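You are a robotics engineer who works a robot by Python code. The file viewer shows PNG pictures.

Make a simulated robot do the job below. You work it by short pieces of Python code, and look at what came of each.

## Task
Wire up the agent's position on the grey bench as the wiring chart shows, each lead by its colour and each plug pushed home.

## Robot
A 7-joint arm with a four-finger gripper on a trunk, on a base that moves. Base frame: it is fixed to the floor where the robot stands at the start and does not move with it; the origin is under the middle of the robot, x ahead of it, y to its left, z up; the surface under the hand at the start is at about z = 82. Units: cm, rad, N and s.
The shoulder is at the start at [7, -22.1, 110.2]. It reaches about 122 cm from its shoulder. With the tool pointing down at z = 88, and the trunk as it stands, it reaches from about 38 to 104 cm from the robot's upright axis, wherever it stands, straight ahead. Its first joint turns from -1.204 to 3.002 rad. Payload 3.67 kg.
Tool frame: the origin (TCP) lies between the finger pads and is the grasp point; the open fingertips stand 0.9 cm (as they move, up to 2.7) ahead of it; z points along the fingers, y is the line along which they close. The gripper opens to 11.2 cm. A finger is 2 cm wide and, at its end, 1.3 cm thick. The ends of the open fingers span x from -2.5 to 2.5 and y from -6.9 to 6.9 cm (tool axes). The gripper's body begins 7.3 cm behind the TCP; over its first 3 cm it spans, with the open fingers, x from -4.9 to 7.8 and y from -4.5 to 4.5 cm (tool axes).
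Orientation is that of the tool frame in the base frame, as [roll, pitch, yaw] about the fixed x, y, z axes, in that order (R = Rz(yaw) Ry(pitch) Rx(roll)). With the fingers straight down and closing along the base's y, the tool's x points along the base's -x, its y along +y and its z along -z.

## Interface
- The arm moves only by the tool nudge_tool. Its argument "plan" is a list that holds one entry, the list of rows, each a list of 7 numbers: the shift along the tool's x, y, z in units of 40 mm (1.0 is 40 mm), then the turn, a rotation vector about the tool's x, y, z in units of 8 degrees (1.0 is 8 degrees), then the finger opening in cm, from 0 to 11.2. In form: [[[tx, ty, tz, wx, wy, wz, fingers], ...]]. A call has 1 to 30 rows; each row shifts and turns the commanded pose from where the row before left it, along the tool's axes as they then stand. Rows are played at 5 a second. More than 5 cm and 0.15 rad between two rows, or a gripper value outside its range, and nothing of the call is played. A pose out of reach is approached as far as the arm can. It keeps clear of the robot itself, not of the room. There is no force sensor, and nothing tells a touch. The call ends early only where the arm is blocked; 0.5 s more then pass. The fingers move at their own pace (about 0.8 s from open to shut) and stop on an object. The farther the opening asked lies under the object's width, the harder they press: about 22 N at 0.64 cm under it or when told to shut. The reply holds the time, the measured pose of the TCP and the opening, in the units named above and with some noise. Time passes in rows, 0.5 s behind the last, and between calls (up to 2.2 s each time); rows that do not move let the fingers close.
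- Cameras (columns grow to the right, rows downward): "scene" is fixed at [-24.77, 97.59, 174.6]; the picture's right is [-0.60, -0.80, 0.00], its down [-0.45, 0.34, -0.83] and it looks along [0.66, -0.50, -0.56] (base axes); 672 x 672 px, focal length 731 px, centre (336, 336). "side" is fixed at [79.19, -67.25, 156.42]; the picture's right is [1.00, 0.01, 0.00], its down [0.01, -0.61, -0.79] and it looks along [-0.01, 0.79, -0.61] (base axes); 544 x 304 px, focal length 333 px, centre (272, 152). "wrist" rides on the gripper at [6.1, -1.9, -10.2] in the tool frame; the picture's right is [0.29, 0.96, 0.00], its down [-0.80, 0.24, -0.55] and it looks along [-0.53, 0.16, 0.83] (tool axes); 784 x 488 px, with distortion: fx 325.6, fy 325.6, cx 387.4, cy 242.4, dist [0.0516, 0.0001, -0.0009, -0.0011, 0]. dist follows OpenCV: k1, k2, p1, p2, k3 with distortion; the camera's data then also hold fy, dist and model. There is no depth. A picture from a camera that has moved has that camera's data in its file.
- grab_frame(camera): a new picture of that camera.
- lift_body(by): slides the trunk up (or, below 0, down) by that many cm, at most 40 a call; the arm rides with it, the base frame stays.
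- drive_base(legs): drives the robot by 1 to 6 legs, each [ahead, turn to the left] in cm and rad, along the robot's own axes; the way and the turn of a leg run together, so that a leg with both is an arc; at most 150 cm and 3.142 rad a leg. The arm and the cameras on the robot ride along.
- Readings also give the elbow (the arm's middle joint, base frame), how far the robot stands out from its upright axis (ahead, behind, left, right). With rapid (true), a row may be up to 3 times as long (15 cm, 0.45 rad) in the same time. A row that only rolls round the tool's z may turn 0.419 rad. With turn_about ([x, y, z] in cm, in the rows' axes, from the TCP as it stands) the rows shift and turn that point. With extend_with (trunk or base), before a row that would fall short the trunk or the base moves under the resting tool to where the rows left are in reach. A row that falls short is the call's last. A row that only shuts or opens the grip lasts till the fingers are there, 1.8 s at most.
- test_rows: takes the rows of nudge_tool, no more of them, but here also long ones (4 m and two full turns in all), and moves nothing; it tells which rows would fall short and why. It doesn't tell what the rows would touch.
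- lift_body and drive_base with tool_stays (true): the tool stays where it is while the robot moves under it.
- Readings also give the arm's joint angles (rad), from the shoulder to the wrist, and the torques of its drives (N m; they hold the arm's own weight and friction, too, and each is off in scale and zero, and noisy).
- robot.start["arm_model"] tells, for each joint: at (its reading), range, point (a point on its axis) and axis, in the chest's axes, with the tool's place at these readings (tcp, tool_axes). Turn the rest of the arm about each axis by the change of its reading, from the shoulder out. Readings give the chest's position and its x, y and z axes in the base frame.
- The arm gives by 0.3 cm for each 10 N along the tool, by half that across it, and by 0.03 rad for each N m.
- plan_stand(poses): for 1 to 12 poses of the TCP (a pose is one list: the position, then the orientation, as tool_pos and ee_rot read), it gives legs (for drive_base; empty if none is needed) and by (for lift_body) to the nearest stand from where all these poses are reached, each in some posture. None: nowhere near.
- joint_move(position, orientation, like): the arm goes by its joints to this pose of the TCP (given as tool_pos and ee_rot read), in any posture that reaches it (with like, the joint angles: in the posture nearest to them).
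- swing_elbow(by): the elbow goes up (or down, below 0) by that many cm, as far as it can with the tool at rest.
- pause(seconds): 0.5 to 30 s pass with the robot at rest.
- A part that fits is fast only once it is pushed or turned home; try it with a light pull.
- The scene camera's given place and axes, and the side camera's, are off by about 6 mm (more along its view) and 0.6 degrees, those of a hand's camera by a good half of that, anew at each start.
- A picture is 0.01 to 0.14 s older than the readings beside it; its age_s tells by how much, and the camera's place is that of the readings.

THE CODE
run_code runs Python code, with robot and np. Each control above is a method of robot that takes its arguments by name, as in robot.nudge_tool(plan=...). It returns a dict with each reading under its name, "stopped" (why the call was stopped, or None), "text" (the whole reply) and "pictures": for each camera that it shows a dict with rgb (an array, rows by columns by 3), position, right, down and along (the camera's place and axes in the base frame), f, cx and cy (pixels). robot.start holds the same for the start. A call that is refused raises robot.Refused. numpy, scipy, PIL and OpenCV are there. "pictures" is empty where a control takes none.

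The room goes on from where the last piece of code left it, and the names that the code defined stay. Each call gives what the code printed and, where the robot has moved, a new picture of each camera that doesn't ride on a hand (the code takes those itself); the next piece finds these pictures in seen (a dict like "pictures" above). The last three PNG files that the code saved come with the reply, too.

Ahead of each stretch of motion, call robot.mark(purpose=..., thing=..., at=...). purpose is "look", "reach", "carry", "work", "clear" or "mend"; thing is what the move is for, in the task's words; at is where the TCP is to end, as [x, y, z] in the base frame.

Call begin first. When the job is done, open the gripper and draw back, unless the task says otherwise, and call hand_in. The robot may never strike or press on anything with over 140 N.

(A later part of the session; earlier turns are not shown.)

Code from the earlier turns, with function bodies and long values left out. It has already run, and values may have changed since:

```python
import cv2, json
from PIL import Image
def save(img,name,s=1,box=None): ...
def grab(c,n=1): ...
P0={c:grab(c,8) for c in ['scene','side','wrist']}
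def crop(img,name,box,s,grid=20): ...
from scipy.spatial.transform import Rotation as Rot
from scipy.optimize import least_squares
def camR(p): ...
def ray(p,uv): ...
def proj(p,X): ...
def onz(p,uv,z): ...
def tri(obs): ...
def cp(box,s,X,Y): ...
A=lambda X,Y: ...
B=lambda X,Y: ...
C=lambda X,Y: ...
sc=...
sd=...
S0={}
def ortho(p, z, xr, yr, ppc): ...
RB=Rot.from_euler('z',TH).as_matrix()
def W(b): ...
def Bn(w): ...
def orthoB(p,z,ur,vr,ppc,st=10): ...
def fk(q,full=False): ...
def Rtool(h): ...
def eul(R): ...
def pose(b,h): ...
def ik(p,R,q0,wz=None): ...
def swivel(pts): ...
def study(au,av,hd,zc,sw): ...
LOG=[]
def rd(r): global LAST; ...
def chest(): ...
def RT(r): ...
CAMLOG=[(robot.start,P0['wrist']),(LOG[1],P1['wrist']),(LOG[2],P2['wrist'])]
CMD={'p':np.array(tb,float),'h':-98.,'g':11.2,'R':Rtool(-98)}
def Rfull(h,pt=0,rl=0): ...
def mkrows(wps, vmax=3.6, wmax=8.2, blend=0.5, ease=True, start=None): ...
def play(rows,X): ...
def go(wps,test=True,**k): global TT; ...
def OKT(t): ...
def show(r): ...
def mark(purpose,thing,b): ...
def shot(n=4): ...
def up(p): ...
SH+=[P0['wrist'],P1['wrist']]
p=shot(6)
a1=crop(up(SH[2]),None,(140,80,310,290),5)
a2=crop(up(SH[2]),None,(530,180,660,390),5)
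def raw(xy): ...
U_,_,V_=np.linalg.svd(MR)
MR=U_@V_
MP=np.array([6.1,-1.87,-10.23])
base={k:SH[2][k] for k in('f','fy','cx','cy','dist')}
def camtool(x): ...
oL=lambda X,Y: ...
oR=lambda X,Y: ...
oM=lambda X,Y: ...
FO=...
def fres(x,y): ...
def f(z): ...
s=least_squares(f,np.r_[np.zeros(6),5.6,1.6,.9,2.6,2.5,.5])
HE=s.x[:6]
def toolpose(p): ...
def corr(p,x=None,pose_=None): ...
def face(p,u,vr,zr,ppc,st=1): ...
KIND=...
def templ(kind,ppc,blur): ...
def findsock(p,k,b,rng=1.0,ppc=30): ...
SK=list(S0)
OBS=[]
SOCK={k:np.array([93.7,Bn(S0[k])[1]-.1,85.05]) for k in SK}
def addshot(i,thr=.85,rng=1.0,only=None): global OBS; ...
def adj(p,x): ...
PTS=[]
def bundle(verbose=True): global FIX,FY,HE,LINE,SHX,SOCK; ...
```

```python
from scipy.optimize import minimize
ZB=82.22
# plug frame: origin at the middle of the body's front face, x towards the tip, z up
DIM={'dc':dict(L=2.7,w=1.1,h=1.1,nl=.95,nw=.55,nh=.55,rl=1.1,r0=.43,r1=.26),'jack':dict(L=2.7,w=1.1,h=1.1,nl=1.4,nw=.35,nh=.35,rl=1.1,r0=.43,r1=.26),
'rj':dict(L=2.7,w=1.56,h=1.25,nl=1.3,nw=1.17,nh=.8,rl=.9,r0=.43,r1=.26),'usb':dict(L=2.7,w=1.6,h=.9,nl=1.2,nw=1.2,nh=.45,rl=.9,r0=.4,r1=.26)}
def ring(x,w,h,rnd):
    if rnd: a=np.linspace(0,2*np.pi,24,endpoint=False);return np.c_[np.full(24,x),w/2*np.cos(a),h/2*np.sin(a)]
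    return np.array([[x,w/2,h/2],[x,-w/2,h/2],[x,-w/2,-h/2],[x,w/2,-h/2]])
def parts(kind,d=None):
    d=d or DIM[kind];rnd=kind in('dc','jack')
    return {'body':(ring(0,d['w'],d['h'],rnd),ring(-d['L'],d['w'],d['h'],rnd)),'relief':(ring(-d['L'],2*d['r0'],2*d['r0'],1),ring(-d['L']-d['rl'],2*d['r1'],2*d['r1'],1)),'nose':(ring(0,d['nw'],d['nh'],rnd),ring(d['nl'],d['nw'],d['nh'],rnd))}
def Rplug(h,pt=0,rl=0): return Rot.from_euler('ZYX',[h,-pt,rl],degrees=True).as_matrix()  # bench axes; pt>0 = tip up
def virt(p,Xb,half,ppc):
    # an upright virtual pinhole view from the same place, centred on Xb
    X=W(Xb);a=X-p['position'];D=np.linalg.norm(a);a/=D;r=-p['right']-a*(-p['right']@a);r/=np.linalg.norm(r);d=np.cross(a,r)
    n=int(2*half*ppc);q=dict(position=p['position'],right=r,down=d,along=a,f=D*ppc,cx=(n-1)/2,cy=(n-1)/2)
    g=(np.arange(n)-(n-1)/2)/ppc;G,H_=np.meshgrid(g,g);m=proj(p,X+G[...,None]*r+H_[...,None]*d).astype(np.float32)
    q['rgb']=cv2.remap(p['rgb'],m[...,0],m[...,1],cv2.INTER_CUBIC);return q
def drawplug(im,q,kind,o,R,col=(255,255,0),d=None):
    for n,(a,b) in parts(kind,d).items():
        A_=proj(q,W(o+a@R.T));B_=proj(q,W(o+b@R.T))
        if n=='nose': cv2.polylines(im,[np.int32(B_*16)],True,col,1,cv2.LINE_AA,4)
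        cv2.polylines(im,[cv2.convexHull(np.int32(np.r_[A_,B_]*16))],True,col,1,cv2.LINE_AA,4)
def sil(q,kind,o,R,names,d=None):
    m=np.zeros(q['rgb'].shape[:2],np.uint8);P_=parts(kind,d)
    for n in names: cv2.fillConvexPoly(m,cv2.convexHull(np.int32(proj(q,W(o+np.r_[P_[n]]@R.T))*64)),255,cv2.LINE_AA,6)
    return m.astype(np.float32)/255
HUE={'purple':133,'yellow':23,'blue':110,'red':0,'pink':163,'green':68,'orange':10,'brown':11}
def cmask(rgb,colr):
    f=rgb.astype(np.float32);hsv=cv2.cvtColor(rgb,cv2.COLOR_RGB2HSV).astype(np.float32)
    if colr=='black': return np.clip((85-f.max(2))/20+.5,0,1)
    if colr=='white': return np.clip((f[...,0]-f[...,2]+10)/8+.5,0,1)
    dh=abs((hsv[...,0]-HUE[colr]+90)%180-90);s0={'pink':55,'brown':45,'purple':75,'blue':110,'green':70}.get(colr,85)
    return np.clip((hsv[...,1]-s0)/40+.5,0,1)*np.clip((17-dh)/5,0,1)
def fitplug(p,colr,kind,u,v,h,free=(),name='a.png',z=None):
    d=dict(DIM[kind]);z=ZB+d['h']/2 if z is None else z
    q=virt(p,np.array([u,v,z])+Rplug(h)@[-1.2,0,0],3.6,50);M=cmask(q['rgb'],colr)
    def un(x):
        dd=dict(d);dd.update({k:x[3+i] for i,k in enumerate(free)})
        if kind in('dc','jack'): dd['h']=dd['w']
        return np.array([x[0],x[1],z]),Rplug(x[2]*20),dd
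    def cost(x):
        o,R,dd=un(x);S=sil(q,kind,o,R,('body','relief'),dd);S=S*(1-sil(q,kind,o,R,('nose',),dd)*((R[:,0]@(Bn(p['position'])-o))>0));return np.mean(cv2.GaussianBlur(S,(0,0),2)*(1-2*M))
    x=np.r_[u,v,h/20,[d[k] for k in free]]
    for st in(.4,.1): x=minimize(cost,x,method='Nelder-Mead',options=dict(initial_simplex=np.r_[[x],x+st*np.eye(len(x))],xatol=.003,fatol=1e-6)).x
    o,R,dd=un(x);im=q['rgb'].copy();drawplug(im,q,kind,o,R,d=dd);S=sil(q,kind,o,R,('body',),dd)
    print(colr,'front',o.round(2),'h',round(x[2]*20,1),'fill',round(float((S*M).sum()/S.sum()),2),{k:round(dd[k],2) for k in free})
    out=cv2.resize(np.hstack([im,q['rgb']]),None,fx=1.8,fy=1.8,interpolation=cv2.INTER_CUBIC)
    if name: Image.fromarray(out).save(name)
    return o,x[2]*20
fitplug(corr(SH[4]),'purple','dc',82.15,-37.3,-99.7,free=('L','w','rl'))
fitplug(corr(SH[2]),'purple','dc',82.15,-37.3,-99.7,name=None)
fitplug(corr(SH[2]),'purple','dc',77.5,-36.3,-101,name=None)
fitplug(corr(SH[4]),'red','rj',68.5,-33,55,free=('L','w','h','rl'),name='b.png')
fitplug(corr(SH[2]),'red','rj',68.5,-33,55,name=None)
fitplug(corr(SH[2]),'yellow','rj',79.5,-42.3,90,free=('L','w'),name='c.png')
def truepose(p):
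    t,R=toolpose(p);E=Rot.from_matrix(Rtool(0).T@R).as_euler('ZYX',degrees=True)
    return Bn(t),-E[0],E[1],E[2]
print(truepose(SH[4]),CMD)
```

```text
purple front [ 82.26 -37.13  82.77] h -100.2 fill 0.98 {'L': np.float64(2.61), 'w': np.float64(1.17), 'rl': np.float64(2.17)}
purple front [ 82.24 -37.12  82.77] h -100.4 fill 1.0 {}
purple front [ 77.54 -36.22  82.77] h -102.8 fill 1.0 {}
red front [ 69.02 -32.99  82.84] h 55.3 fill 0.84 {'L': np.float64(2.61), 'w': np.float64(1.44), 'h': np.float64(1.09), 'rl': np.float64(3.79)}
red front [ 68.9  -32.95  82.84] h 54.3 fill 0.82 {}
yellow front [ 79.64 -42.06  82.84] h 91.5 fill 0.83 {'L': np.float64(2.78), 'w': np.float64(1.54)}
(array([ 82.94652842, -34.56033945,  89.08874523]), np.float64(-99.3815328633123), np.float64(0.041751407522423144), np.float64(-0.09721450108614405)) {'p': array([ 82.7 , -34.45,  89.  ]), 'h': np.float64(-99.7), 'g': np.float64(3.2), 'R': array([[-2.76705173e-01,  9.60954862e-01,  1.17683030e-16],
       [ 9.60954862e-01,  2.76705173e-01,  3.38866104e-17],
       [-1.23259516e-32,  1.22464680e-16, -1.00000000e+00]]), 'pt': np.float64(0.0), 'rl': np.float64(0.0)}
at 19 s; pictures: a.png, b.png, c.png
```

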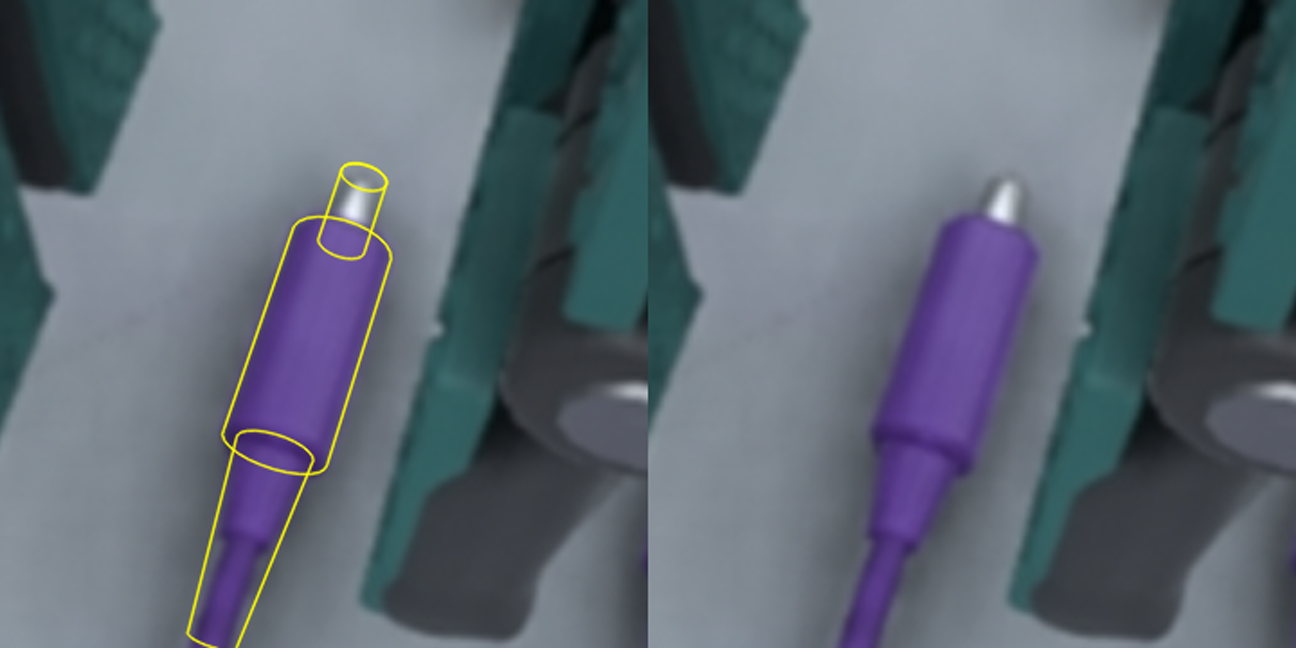

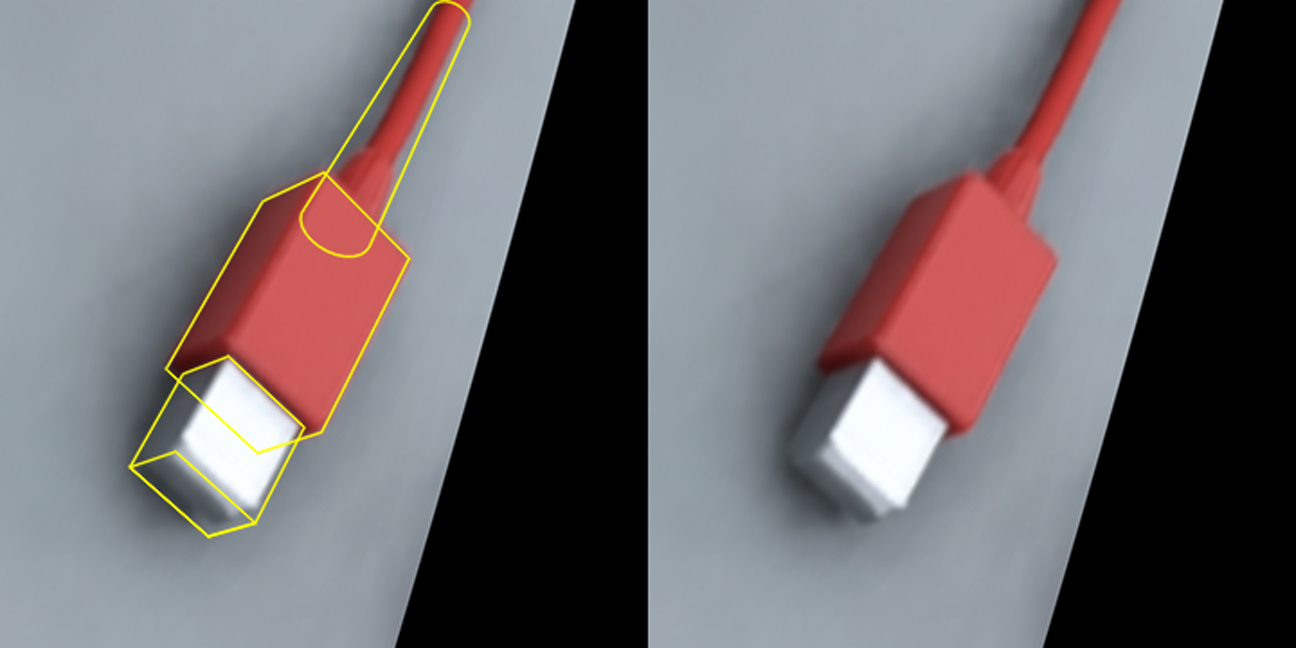

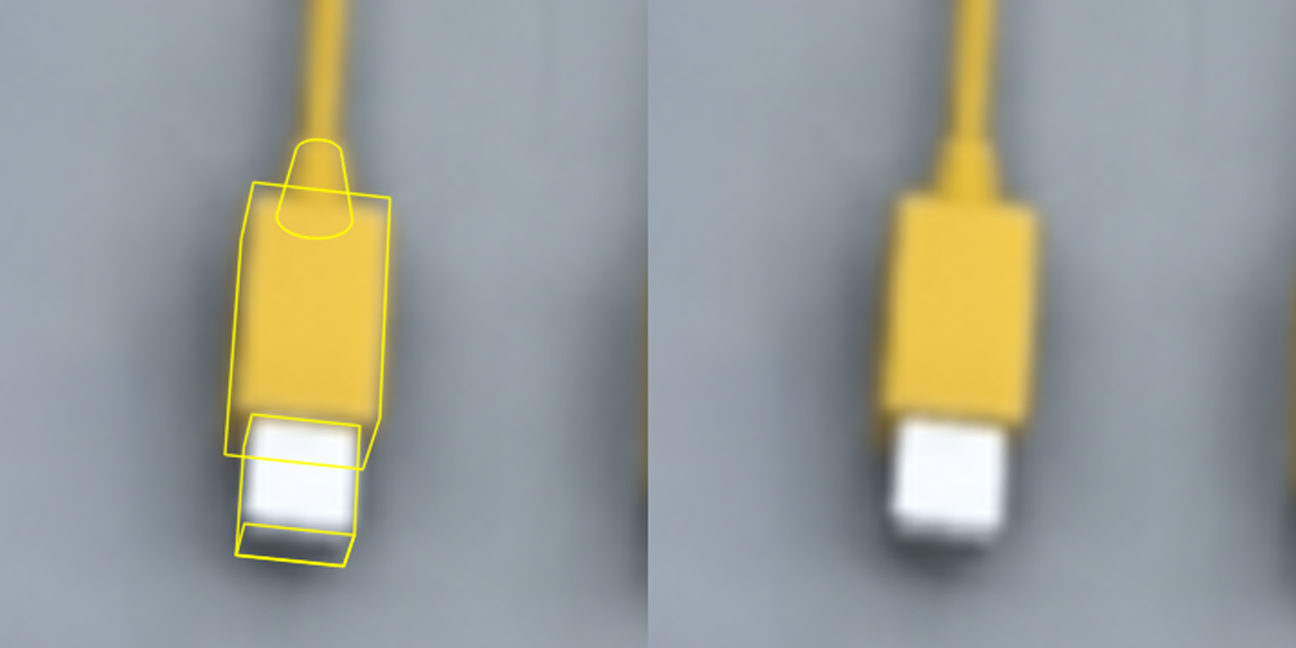

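```python
for k in DIM: DIM[k]['L']=2.6
DIM['rj'].update(w=1.48,h=1.15,nl=1.2)
def sync(p):
    t,h,pt,rl=truepose(p);h=CMD['h']+(h-CMD['h']+180)%360-180
    print('true-cmd',(t-CMD['p']).round(2),round(h-CMD['h'],2),round(pt-CMD.get('pt',0),2),round(rl-CMD.get('rl',0),2))
    CMD.update(p=t,h=h,pt=pt,rl=rl)
def shot(n=4):
    p=grab('wrist',n);p['cmd']=dict(CMD);p['read']=LOG[-1];SH.append(p);print('shot',len(SH)-1,end=' ');sync(p);return corr(p)
def dirv(h): return np.array([np.cos(np.radians(h)),np.sin(np.radians(h)),0])
def griprow(g):
    r=rd(robot.nudge_tool(plan=[[[0,0,0,0,0,0,g]]]));CMD['g']=g;return r
GB=3.25;ZG=ZB+2.8
def grasp(o,h,g=None,gb=GB,zg=None):
    h=CMD['h']+(h-CMD['h']+180)%360-180;t=o-gb*dirv(h);g=g or CMD['g'];zg=zg or ZG
    rows,X=mkrows([(t[0],t[1],zg+1.6,h,g),(t[0],t[1],zg,h,g)],vmax=1.8,wmax=5)
    rows+=[[0,0,0,0,0,0,g],[0,0,0,0,0,0,0]];x=X[-1].copy();x[4]=0;X=np.r_[X,[X[-1],x]]
    r=play(rows,X);show(r);return shot()
sync(SH[4])
o=np.array([82.26,-37.13,82.77]);h=-100.2
p=grasp(o,h)
save(up(p),'a.png',1.5)
q=virt(p,o,3.2,120);im=q['rgb'].copy();drawplug(im,q,'dc',o,Rplug(h));Image.fromarray(np.hstack([im,q['rgb']])).save('b.png')
```

```text
true-cmd [ 0.25 -0.11  0.09] 0.32 0.04 -0.1
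t 21.2 cmd [ 82.84 -33.93  85.02] -100.2 read [ 82.68 -33.74  85.04] w 1.23 q [2.201, 0.843, 0.086, 1.731, -1.086, -0.607, 2.053] chest z 128.0
shot 5 true-cmd [-0.13  0.32  0.09] -0.17 0.16 -0.01
at 21 s; pictures: scene, side, a.png, b.png
```

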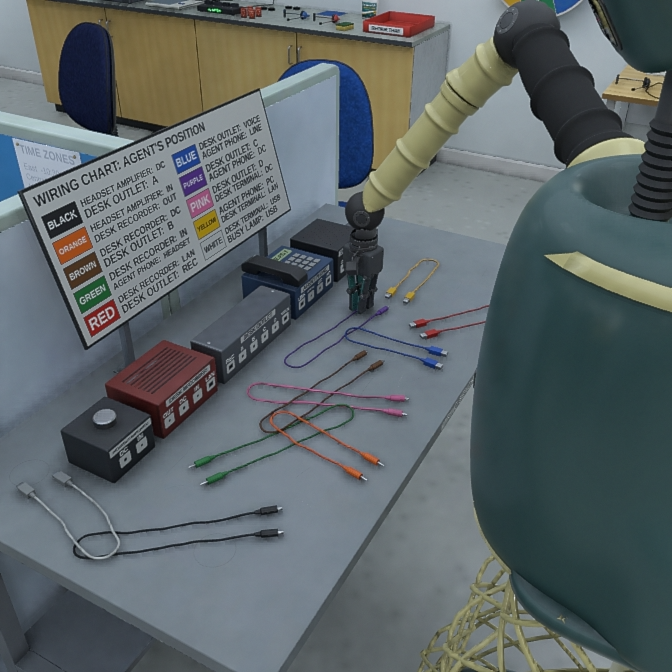

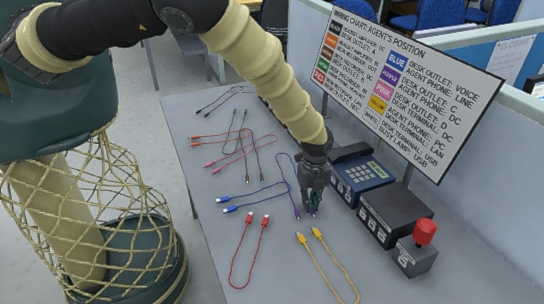

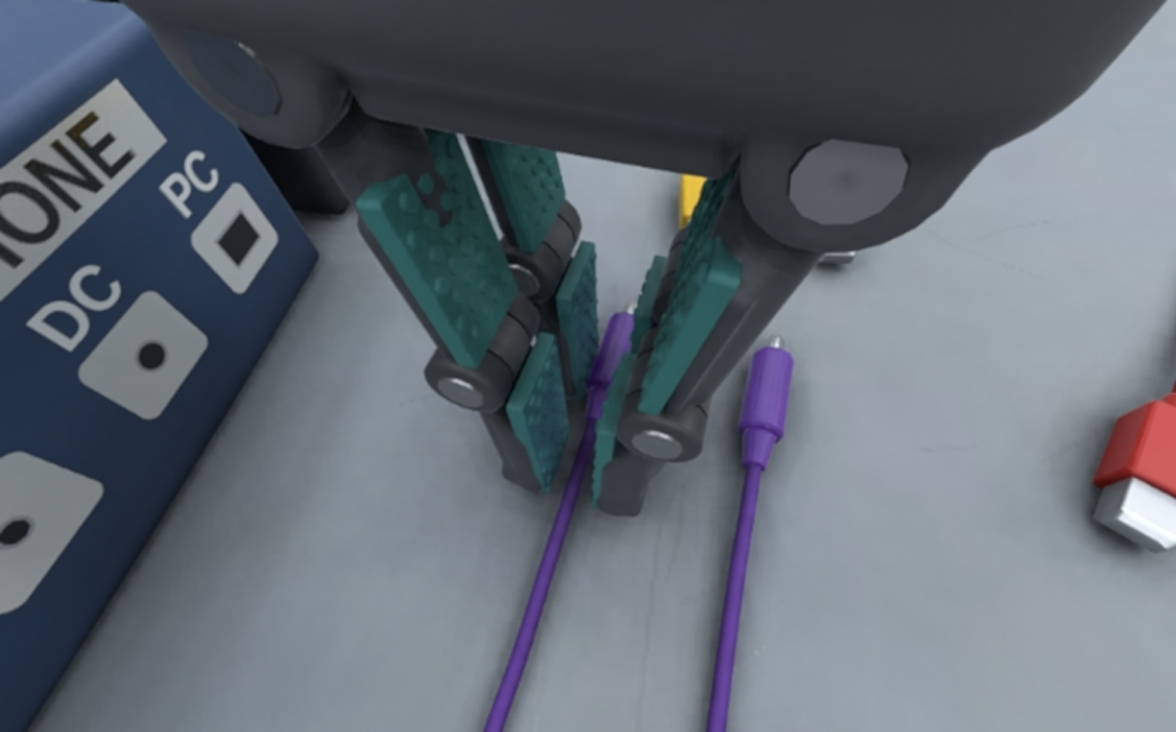

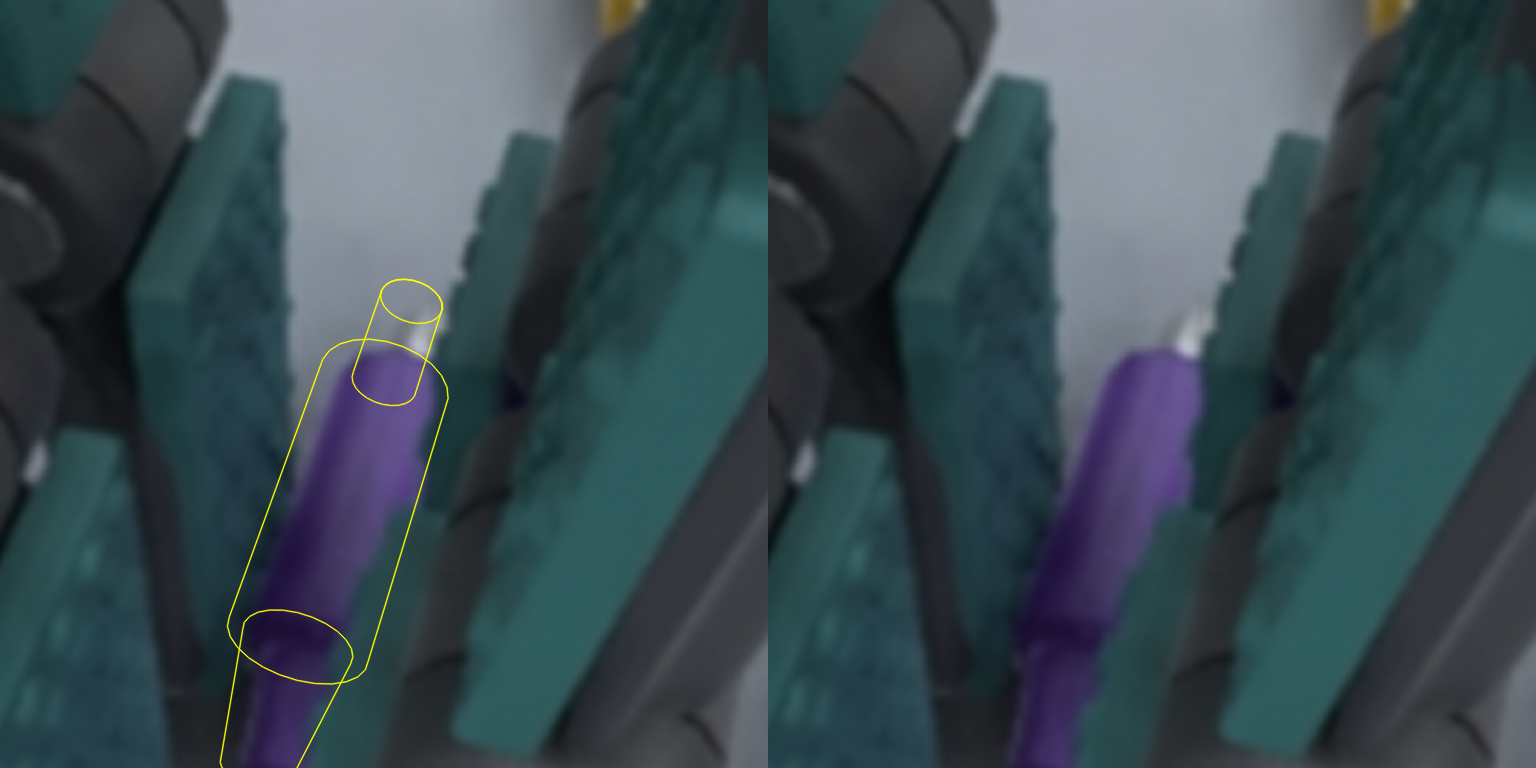

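```python
addshot(5);bundle()
fitplug(corr(SH[5]),'purple','dc',77.5,-36.3,-102,name='a.png',free=('w',));fitplug(corr(SH[2]),'purple','dc',77.5,-36.3,-102,name=None);fitplug(corr(SH[4]),'purple','dc',82.2,-37.1,-100,name=None,free=('w',))
def T2B(p,xt):
    t,R=toolpose(p);return Bn(t+R@np.array(xt,float))
def B2T(p,b):
    t,R=toolpose(p);return R.T@(W(b)-t)
def inhand(p,kind,ot,pt=0,yw=0,name='b.png',sock=None,half=2.6):
    t,R=toolpose(p);Rb=RB.T@R@np.diag([-1,1,-1.])@Rplug(yw,pt);o=T2B(p,ot)
    q=virt(p,o+Rb@[-.4,0,0],half,int(380/half));im=q['rgb'].copy();drawplug(im,q,kind,o,Rb)
    if sock:
        d=DIM[kind];cv2.polylines(im,[np.int32(proj(q,W(SOCK[sock]+ring(0,d['nw']+.12,d['nh']+.12,kind in('dc','jack'))))*16)],True,(255,0,0),1,cv2.LINE_AA,4)
    Image.fromarray(np.hstack([im,q['rgb']])).save(name);return q
print(B2T(SH[5],o))
inhand(corr(SH[5]),'dc',[-3.5,0,2.33])
for L_ in LOG[-3:]:
    c,Rc=np.array(L_['chest position']),np.array(L_['chest axes']).T
    a,b=fk(np.array(L_['joint angles']));print('  fk',Bn(Rc@a+c).round(2),Bn(L_['tool_pos']).round(2),c)
print([truepose(SH[i])[0].round(2) for i in(2,4,5)])
```

```text
5 PH_DC 0.99 [ 0.03 -0.02] | 5 PH_PC 0.99 [ 0.01 -0.02] | 
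HE [ 0.2614 -0.0113  0.0651 -0.0018  0.003   0.0018] [0.0523 0.0313 0.0926 0.0015 0.0016 0.0014] [5.59 1.62 0.9  2.67 2.47 0.51]
line [ 9.36444e+01 -1.30000e-03  8.50601e+01] [0.084  0.0015 0.1358]
v [ 34.77  30.56  22.97  18.75  14.53  10.32   3.63  -0.59  -4.8   -9.
 -13.19 -17.41 -24.56 -28.75 -32.95 -37.15 -44.64 -48.82 -53.02 -61.31] [-4.21 -7.59 -4.22 -4.22 -4.21 -6.69 -4.22 -4.21 -4.2  -4.2  -4.21 -7.15
 -4.19 -4.2  -4.2  -7.49 -4.18 -4.2  -8.29]
{'scene': array([-0.11 , -0.341, -0.139, -0.005,  0.005, -0.003]), 'side': array([-0.102, -0.046,  0.291, -0.001, -0.002,  0.004])}
0 [ 0.03 -0.01  0.02] [ 0.0002 -0.001   0.0001]
1 [-0.01  0.01 -0.01] [0.0002 0.0004 0.0001]
2 [-0.01 -0.   -0.  ] [-0.0001  0.0001  0.0002]
4 [-0.02  0.03 -0.01] [ 0.0003  0.0003 -0.0004]
5 [ 0.02 -0.02 -0.  ] [ 0.0001  0.     -0.0001]
rms 0.32 max 2.3
purple front [ 77.53 -36.05  82.77] h -102.8 fill 0.98 {'w': np.float64(1.17)}
purple front [ 77.55 -36.18  82.77] h -102.8 fill 1.0 {}
purple front [ 82.26 -37.09  82.77] h -100.2 fill 0.98 {'w': np.float64(1.18)}
[-3.5492307   0.19139749  2.33288161]
  fk [ 83.09 -34.03 101.  ] [ 83.   -34.1  100.92] [  7.02  26.83 128.19]
  fk [ 82.76 -34.66  89.06] [ 82.78 -34.73  89.04] [  6.92  26.77 128.19]
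  fk [ 82.56 -33.76  84.99] [ 82.68 -33.74  85.04] [  6.9   26.75 128.  ]
[array([ 83.11, -33.97, 100.93]), array([ 82.95, -34.56,  89.09]), array([ 82.71, -33.61,  85.11])]
at 21 s; pictures: a.png, b.png
```

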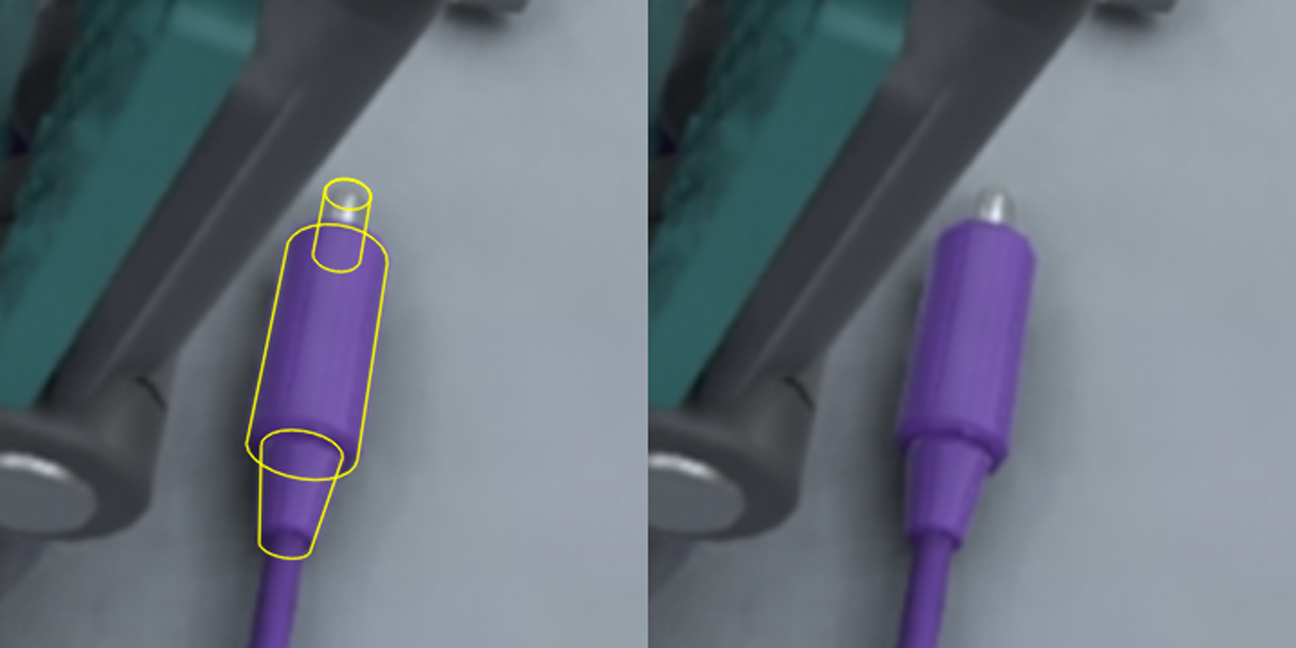

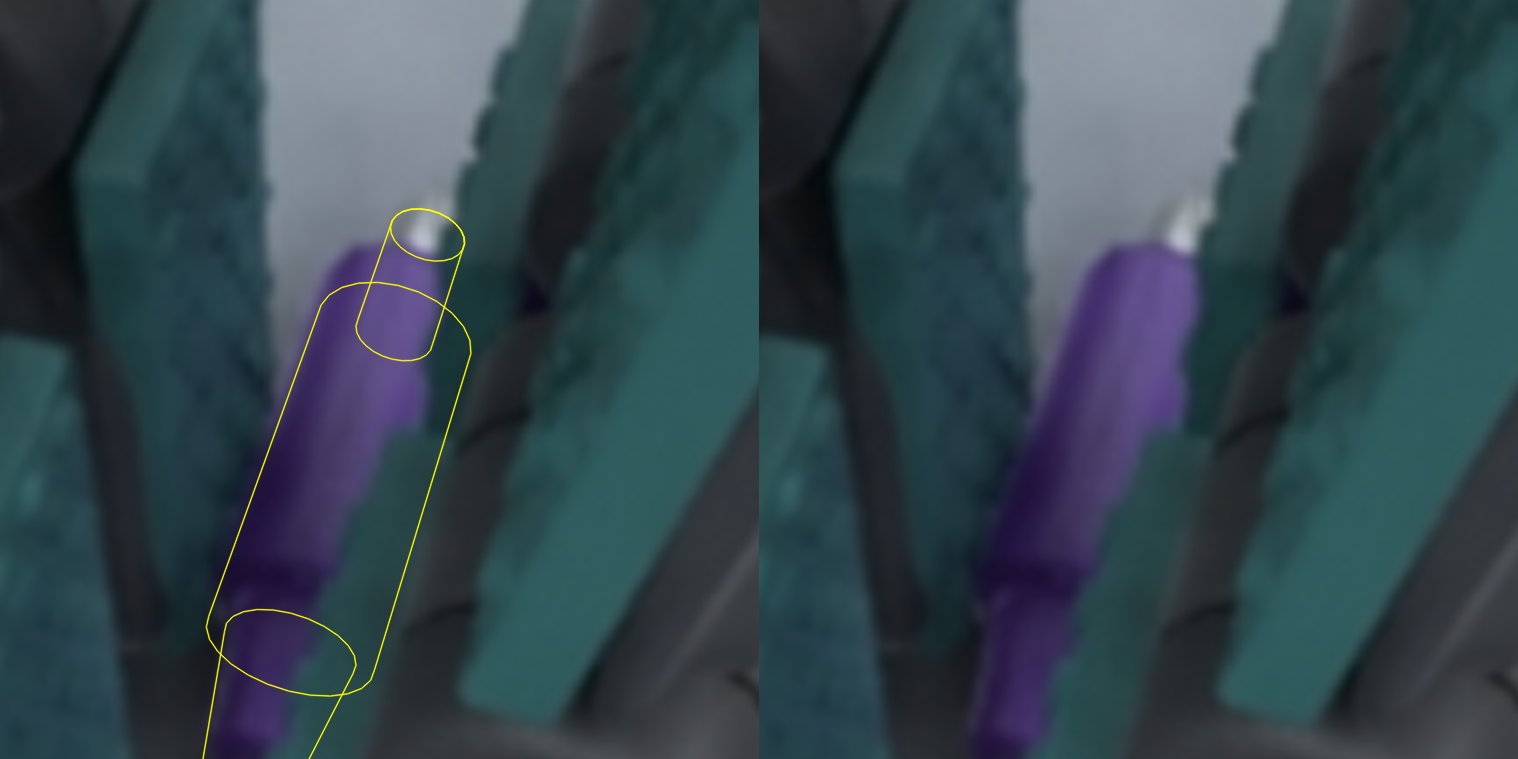

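```python
def toolpose(p):
    if 'tool' in p: return p['tool']
    R=camR(p).T@MR;U_,_,V_=np.linalg.svd(R);R=U_@V_;return p['position']-R@MP,R
def corr(p,x=None,pose_=None):
    t,R=pose_ or toolpose(p);c=camtool(HE if x is None else x);q=dict(p);q['position']=t+R@c['position'];q['tool']=(t,R)
    for k in('right','down','along'):q[k]=R@c[k]
    return q
HS=np.degrees(np.arctan(-LINE[1]))
OT=np.array([-3.52,0,2.33])
inhand(corr(SH[5]),'dc',OT,name='c.png')
def tcp_for(sock,ot,gap,h=None):
    # TCP that puts the body's front face 'gap' before the socket's face
    h=HS if h is None else h
    return SOCK[sock]-gap*dirv(HS)-RB.T@Rtool(h)@ot
t=tcp_for('OUT_C',OT,.95+.7);print(t)
mark('carry','purple plug to desk outlet C',tcp_for('OUT_C',OT,0))
c=CMD['p']
go([(c[0],c[1]+1,89.5,-97,0),(83,-20,91,-45,0),(t[0]-2.5,t[1],t[2]+.6,HS,0),(*t,HS,0)])
p=shot();addshot(len(SH)-1)
save(up(p),'a.png',1.5);inhand(p,'dc',OT,sock='OUT_C');print(T2B(p,OT)-SOCK['OUT_C'])
```

```text
[88.48616848 -9.00423573 87.3901071 ]
t 25.2 cmd [88.49 -9.   87.39] 0.1 read [88.22 -9.02 87.38] w 1.23 q [2.033, 0.648, 0.471, 1.813, -1.293, -0.738, 0.824] chest z 128.36
shot 6 true-cmd [-0.16 -0.1  -0.03] -0.11 0.11 -0.0
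6 REC_IN 0.97 [ 0.19 -0.05] | 6 REC_LAN 0.97 [ 0.15 -0.05] | 6 OUT_REC 0.96 [ 0.06 -0.05] | 6 OUT_VOICE 0.96 [-0.04 -0.04] | 
[-1.81327984 -0.10666092 -0.03789504]
at 25 s; pictures: scene, side, c.png, a.png, b.png
```

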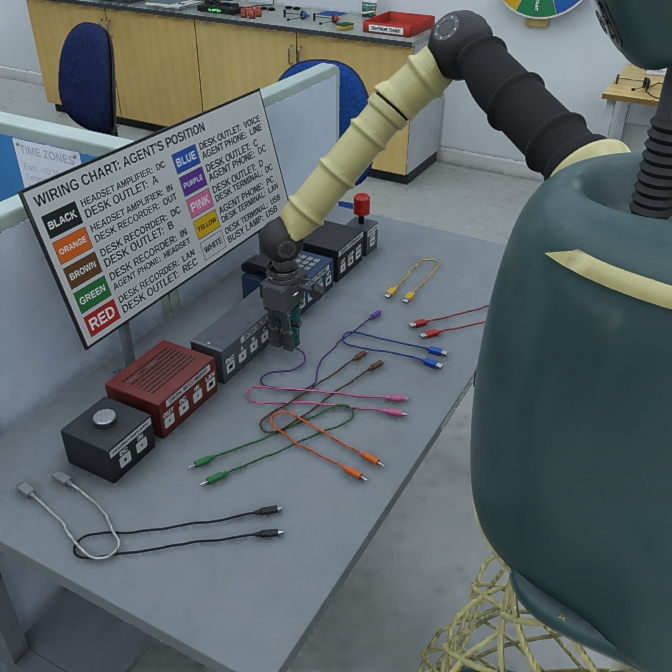

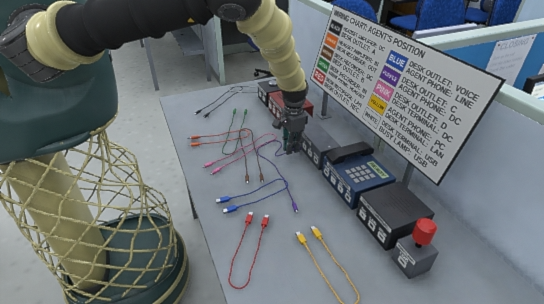

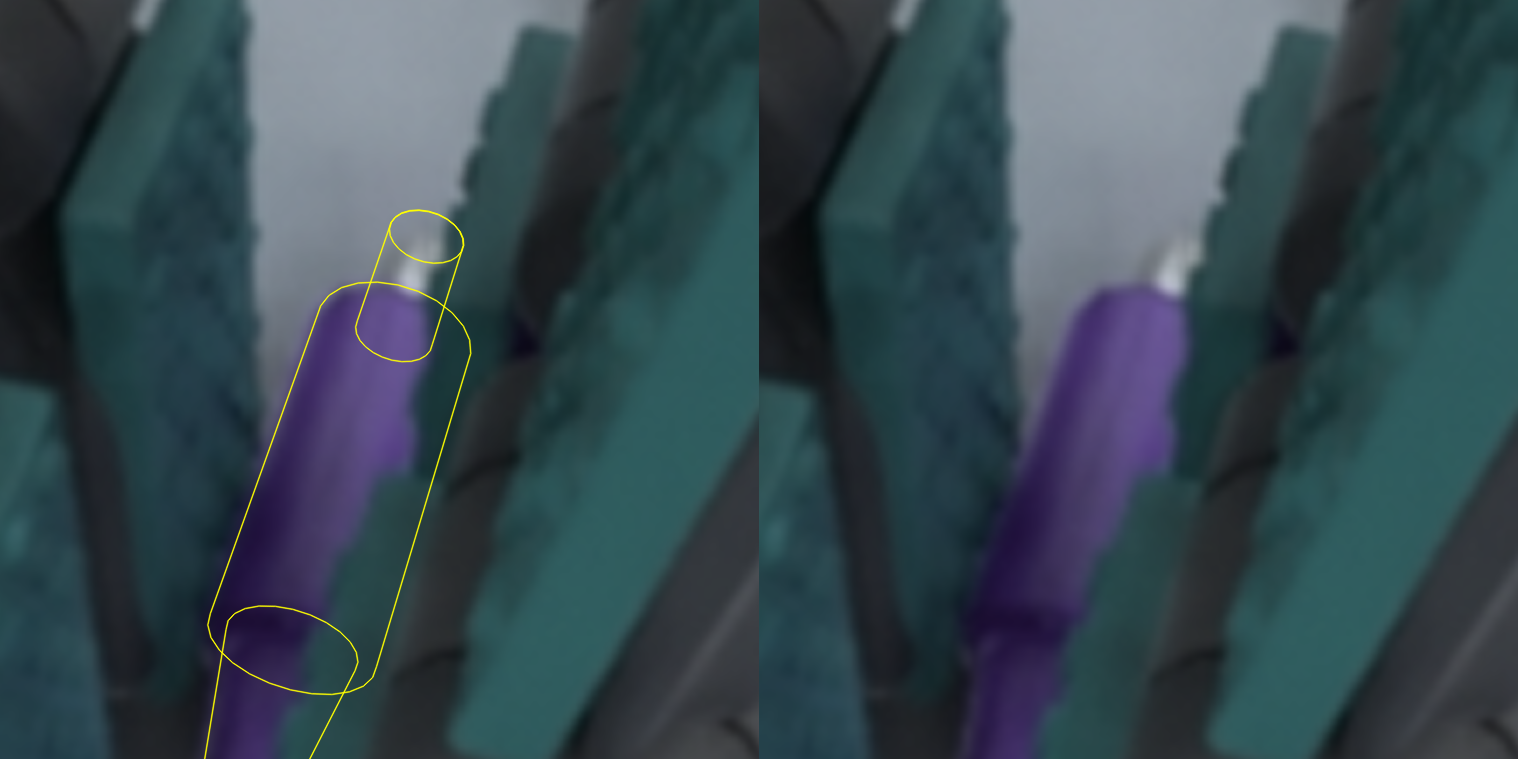

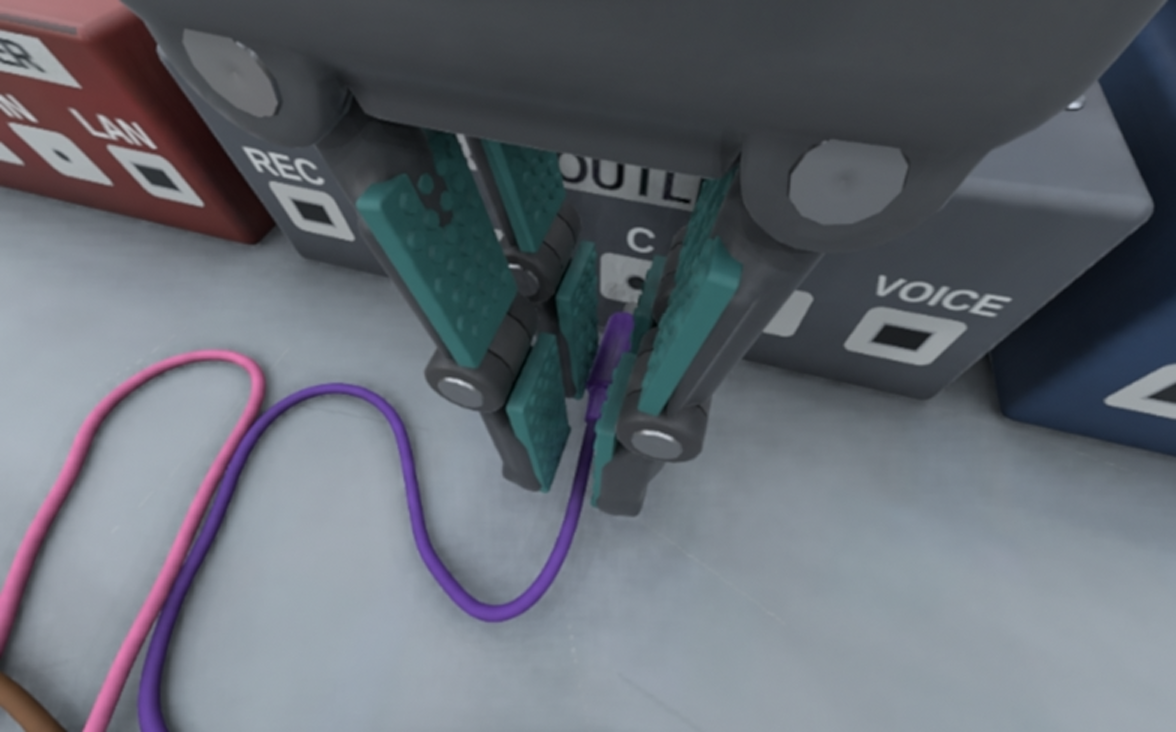

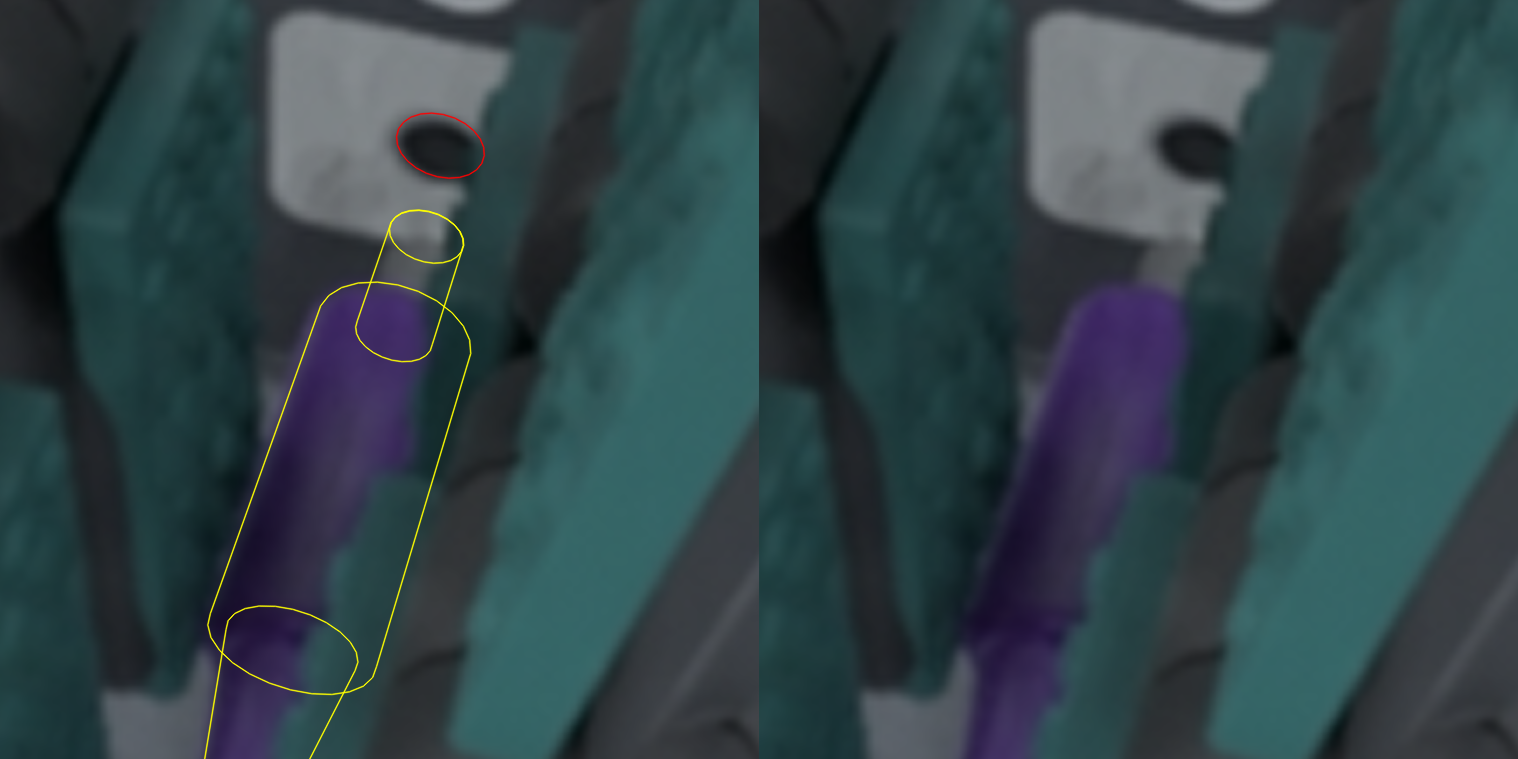

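```python
bundle();HS=np.degrees(np.arctan(-LINE[1]))
print(B2T(SH[5],fitplug(corr(SH[4]),'purple','dc',82.2,-37.1,-100,name=None)[0]))
t=tcp_for('OUT_C',OT,.95+.2)
go([(*t,HS,0)])
p=shot();addshot(len(SH)-1)
inhand(p,'dc',OT,sock='OUT_C');print(T2B(p,OT)-SOCK['OUT_C'])
```

```text
HE [ 0.2534 -0.0015  0.0791 -0.0014  0.003   0.002 ] [0.0472 0.0265 0.0857 0.0013 0.0015 0.0014] [5.58 1.62 0.9  2.67 2.47 0.51]
line [ 9.36115e+01 -1.50000e-03  8.50687e+01] [0.0643 0.0014 0.1107]
v [ 34.76  30.54  22.96  18.73  14.53  10.32   3.6   -0.6   -4.8   -9.
 -13.2  -17.41 -24.56 -28.76 -32.95 -37.15 -44.63 -48.81 -53.01 -61.29] [-4.21 -7.59 -4.22 -4.2  -4.21 -6.72 -4.2  -4.2  -4.2  -4.19 -4.21 -7.16
 -4.19 -4.2  -4.19 -7.48 -4.18 -4.2  -8.29]
{'scene': array([-0.106, -0.4  , -0.131, -0.005,  0.005, -0.002]), 'side': array([-0.097, -0.028,  0.264, -0.001, -0.002,  0.004])}
0 [ 0.03 -0.01  0.02] [ 0.0003 -0.0008  0.0002]
1 [-0.02  0.01 -0.01] [0.0001 0.0007 0.    ]
2 [-0.02 -0.   -0.  ] [-0.0003  0.      0.0004]
4 [-0.03  0.03 -0.01] [ 0.0003  0.0002 -0.0003]
5 [ 0.01 -0.03  0.  ] [ 0.     -0.     -0.0001]
6 [ 0.03  0.   -0.01] [-0.0002 -0.0001 -0.0004]
rms 0.32 max 2.2
purple front [ 82.26 -37.11  82.77] h -100.2 fill 1.0 {}
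[-3.52562957  0.18731686  2.33294819]
t 25.9 cmd [88.95 -9.01 87.4 ] 0.1 read [89.   -9.1  87.19] w 1.23 q [2.026, 0.642, 0.476, 1.796, -1.279, -0.742, 0.81] chest z 128.36
shot 7 true-cmd [ 0.02 -0.03 -0.21] -0.16 0.15 0.07
7 REC_IN 0.89 [ 0.05 -0.13] | 7 REC_LAN 0.98 [ 0.09 -0.11] | 7 OUT_REC 0.97 [ 0.07 -0.1 ] | 7 OUT_VOICE 0.96 [ 0.03 -0.08] | 
[-1.13921514 -0.04549422 -0.21560583]
at 26 s; pictures: scene, side, b.png
```

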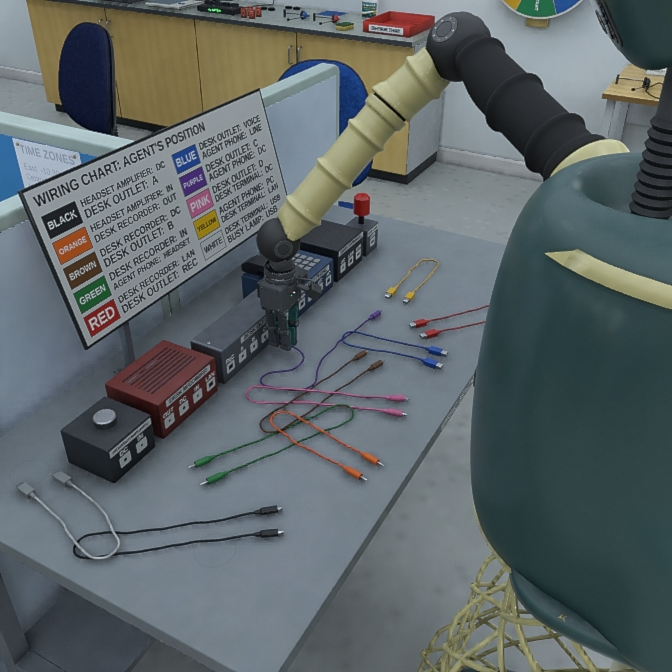

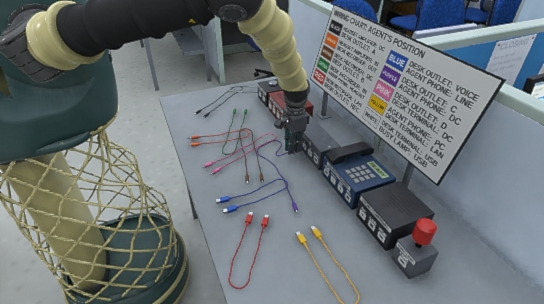

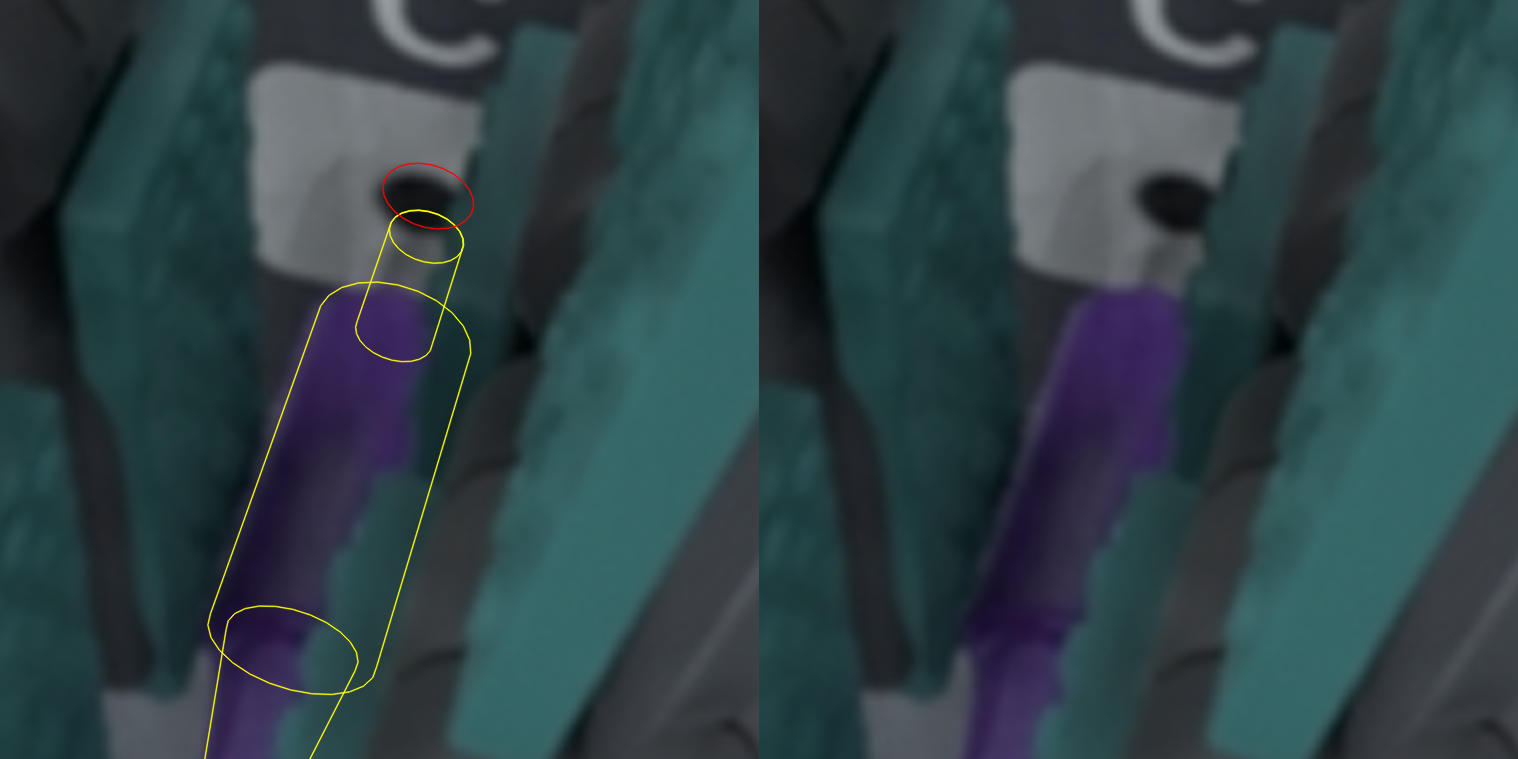

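```python
p=shot();addshot(len(SH)-1)
print(T2B(p,OT)-SOCK['OUT_C'],SH[-1]['age_s'],SH[-2]['age_s'])
for L_ in LOG[-3:]:
    c,Rc=np.array(L_['chest position']),np.array(L_['chest axes']).T
    a,b=fk(np.array(L_['joint angles']));print('  fk',Bn(Rc@a+c).round(2),Bn(L_['tool_pos']).round(2),c,L_['joint torques'],L_['trunk travel left (down, up)'])
print(robot.test_rows(plan=[[[0,0,0,0,0,0,0]]]))
```

```text
shot 8 true-cmd [0. 0. 0.] -0.0 0.0 0.0
8 REC_IN 0.89 [ 0.05 -0.13] | 8 REC_LAN 0.98 [ 0.09 -0.11] | 8 OUT_REC 0.97 [ 0.07 -0.1 ] | 8 OUT_VOICE 0.96 [ 0.03 -0.08] | 
[-1.13921514 -0.04549422 -0.21560583] 0.031 0.031
  fk [ 82.56 -33.76  84.99] [ 82.68 -33.74  85.04] [  6.9   26.75 128.  ] [23.74, -11.38, 11.65, -7.42, -0.09, -0.28, -0.3] [-73.0, 11.0]
  fk [88.33 -9.13 87.31] [88.22 -9.02 87.38] [  7.04  26.81 128.36] [28.34, -2.27, 15.22, -4.91, 0.09, -0.2, -0.37] [-73.0, 11.0]
  fk [88.96 -9.12 87.23] [89.   -9.1  87.19] [  7.06  26.82 128.36] [29.35, -2.65, 15.02, -4.62, -0.11, -0.14, -0.27] [-73.0, 11.0]
{'stopped': None, 'text': 'every row is in reach', 'every row is in reach': '', 'pictures': {}}
at 26 s; pictures: scene, side
```

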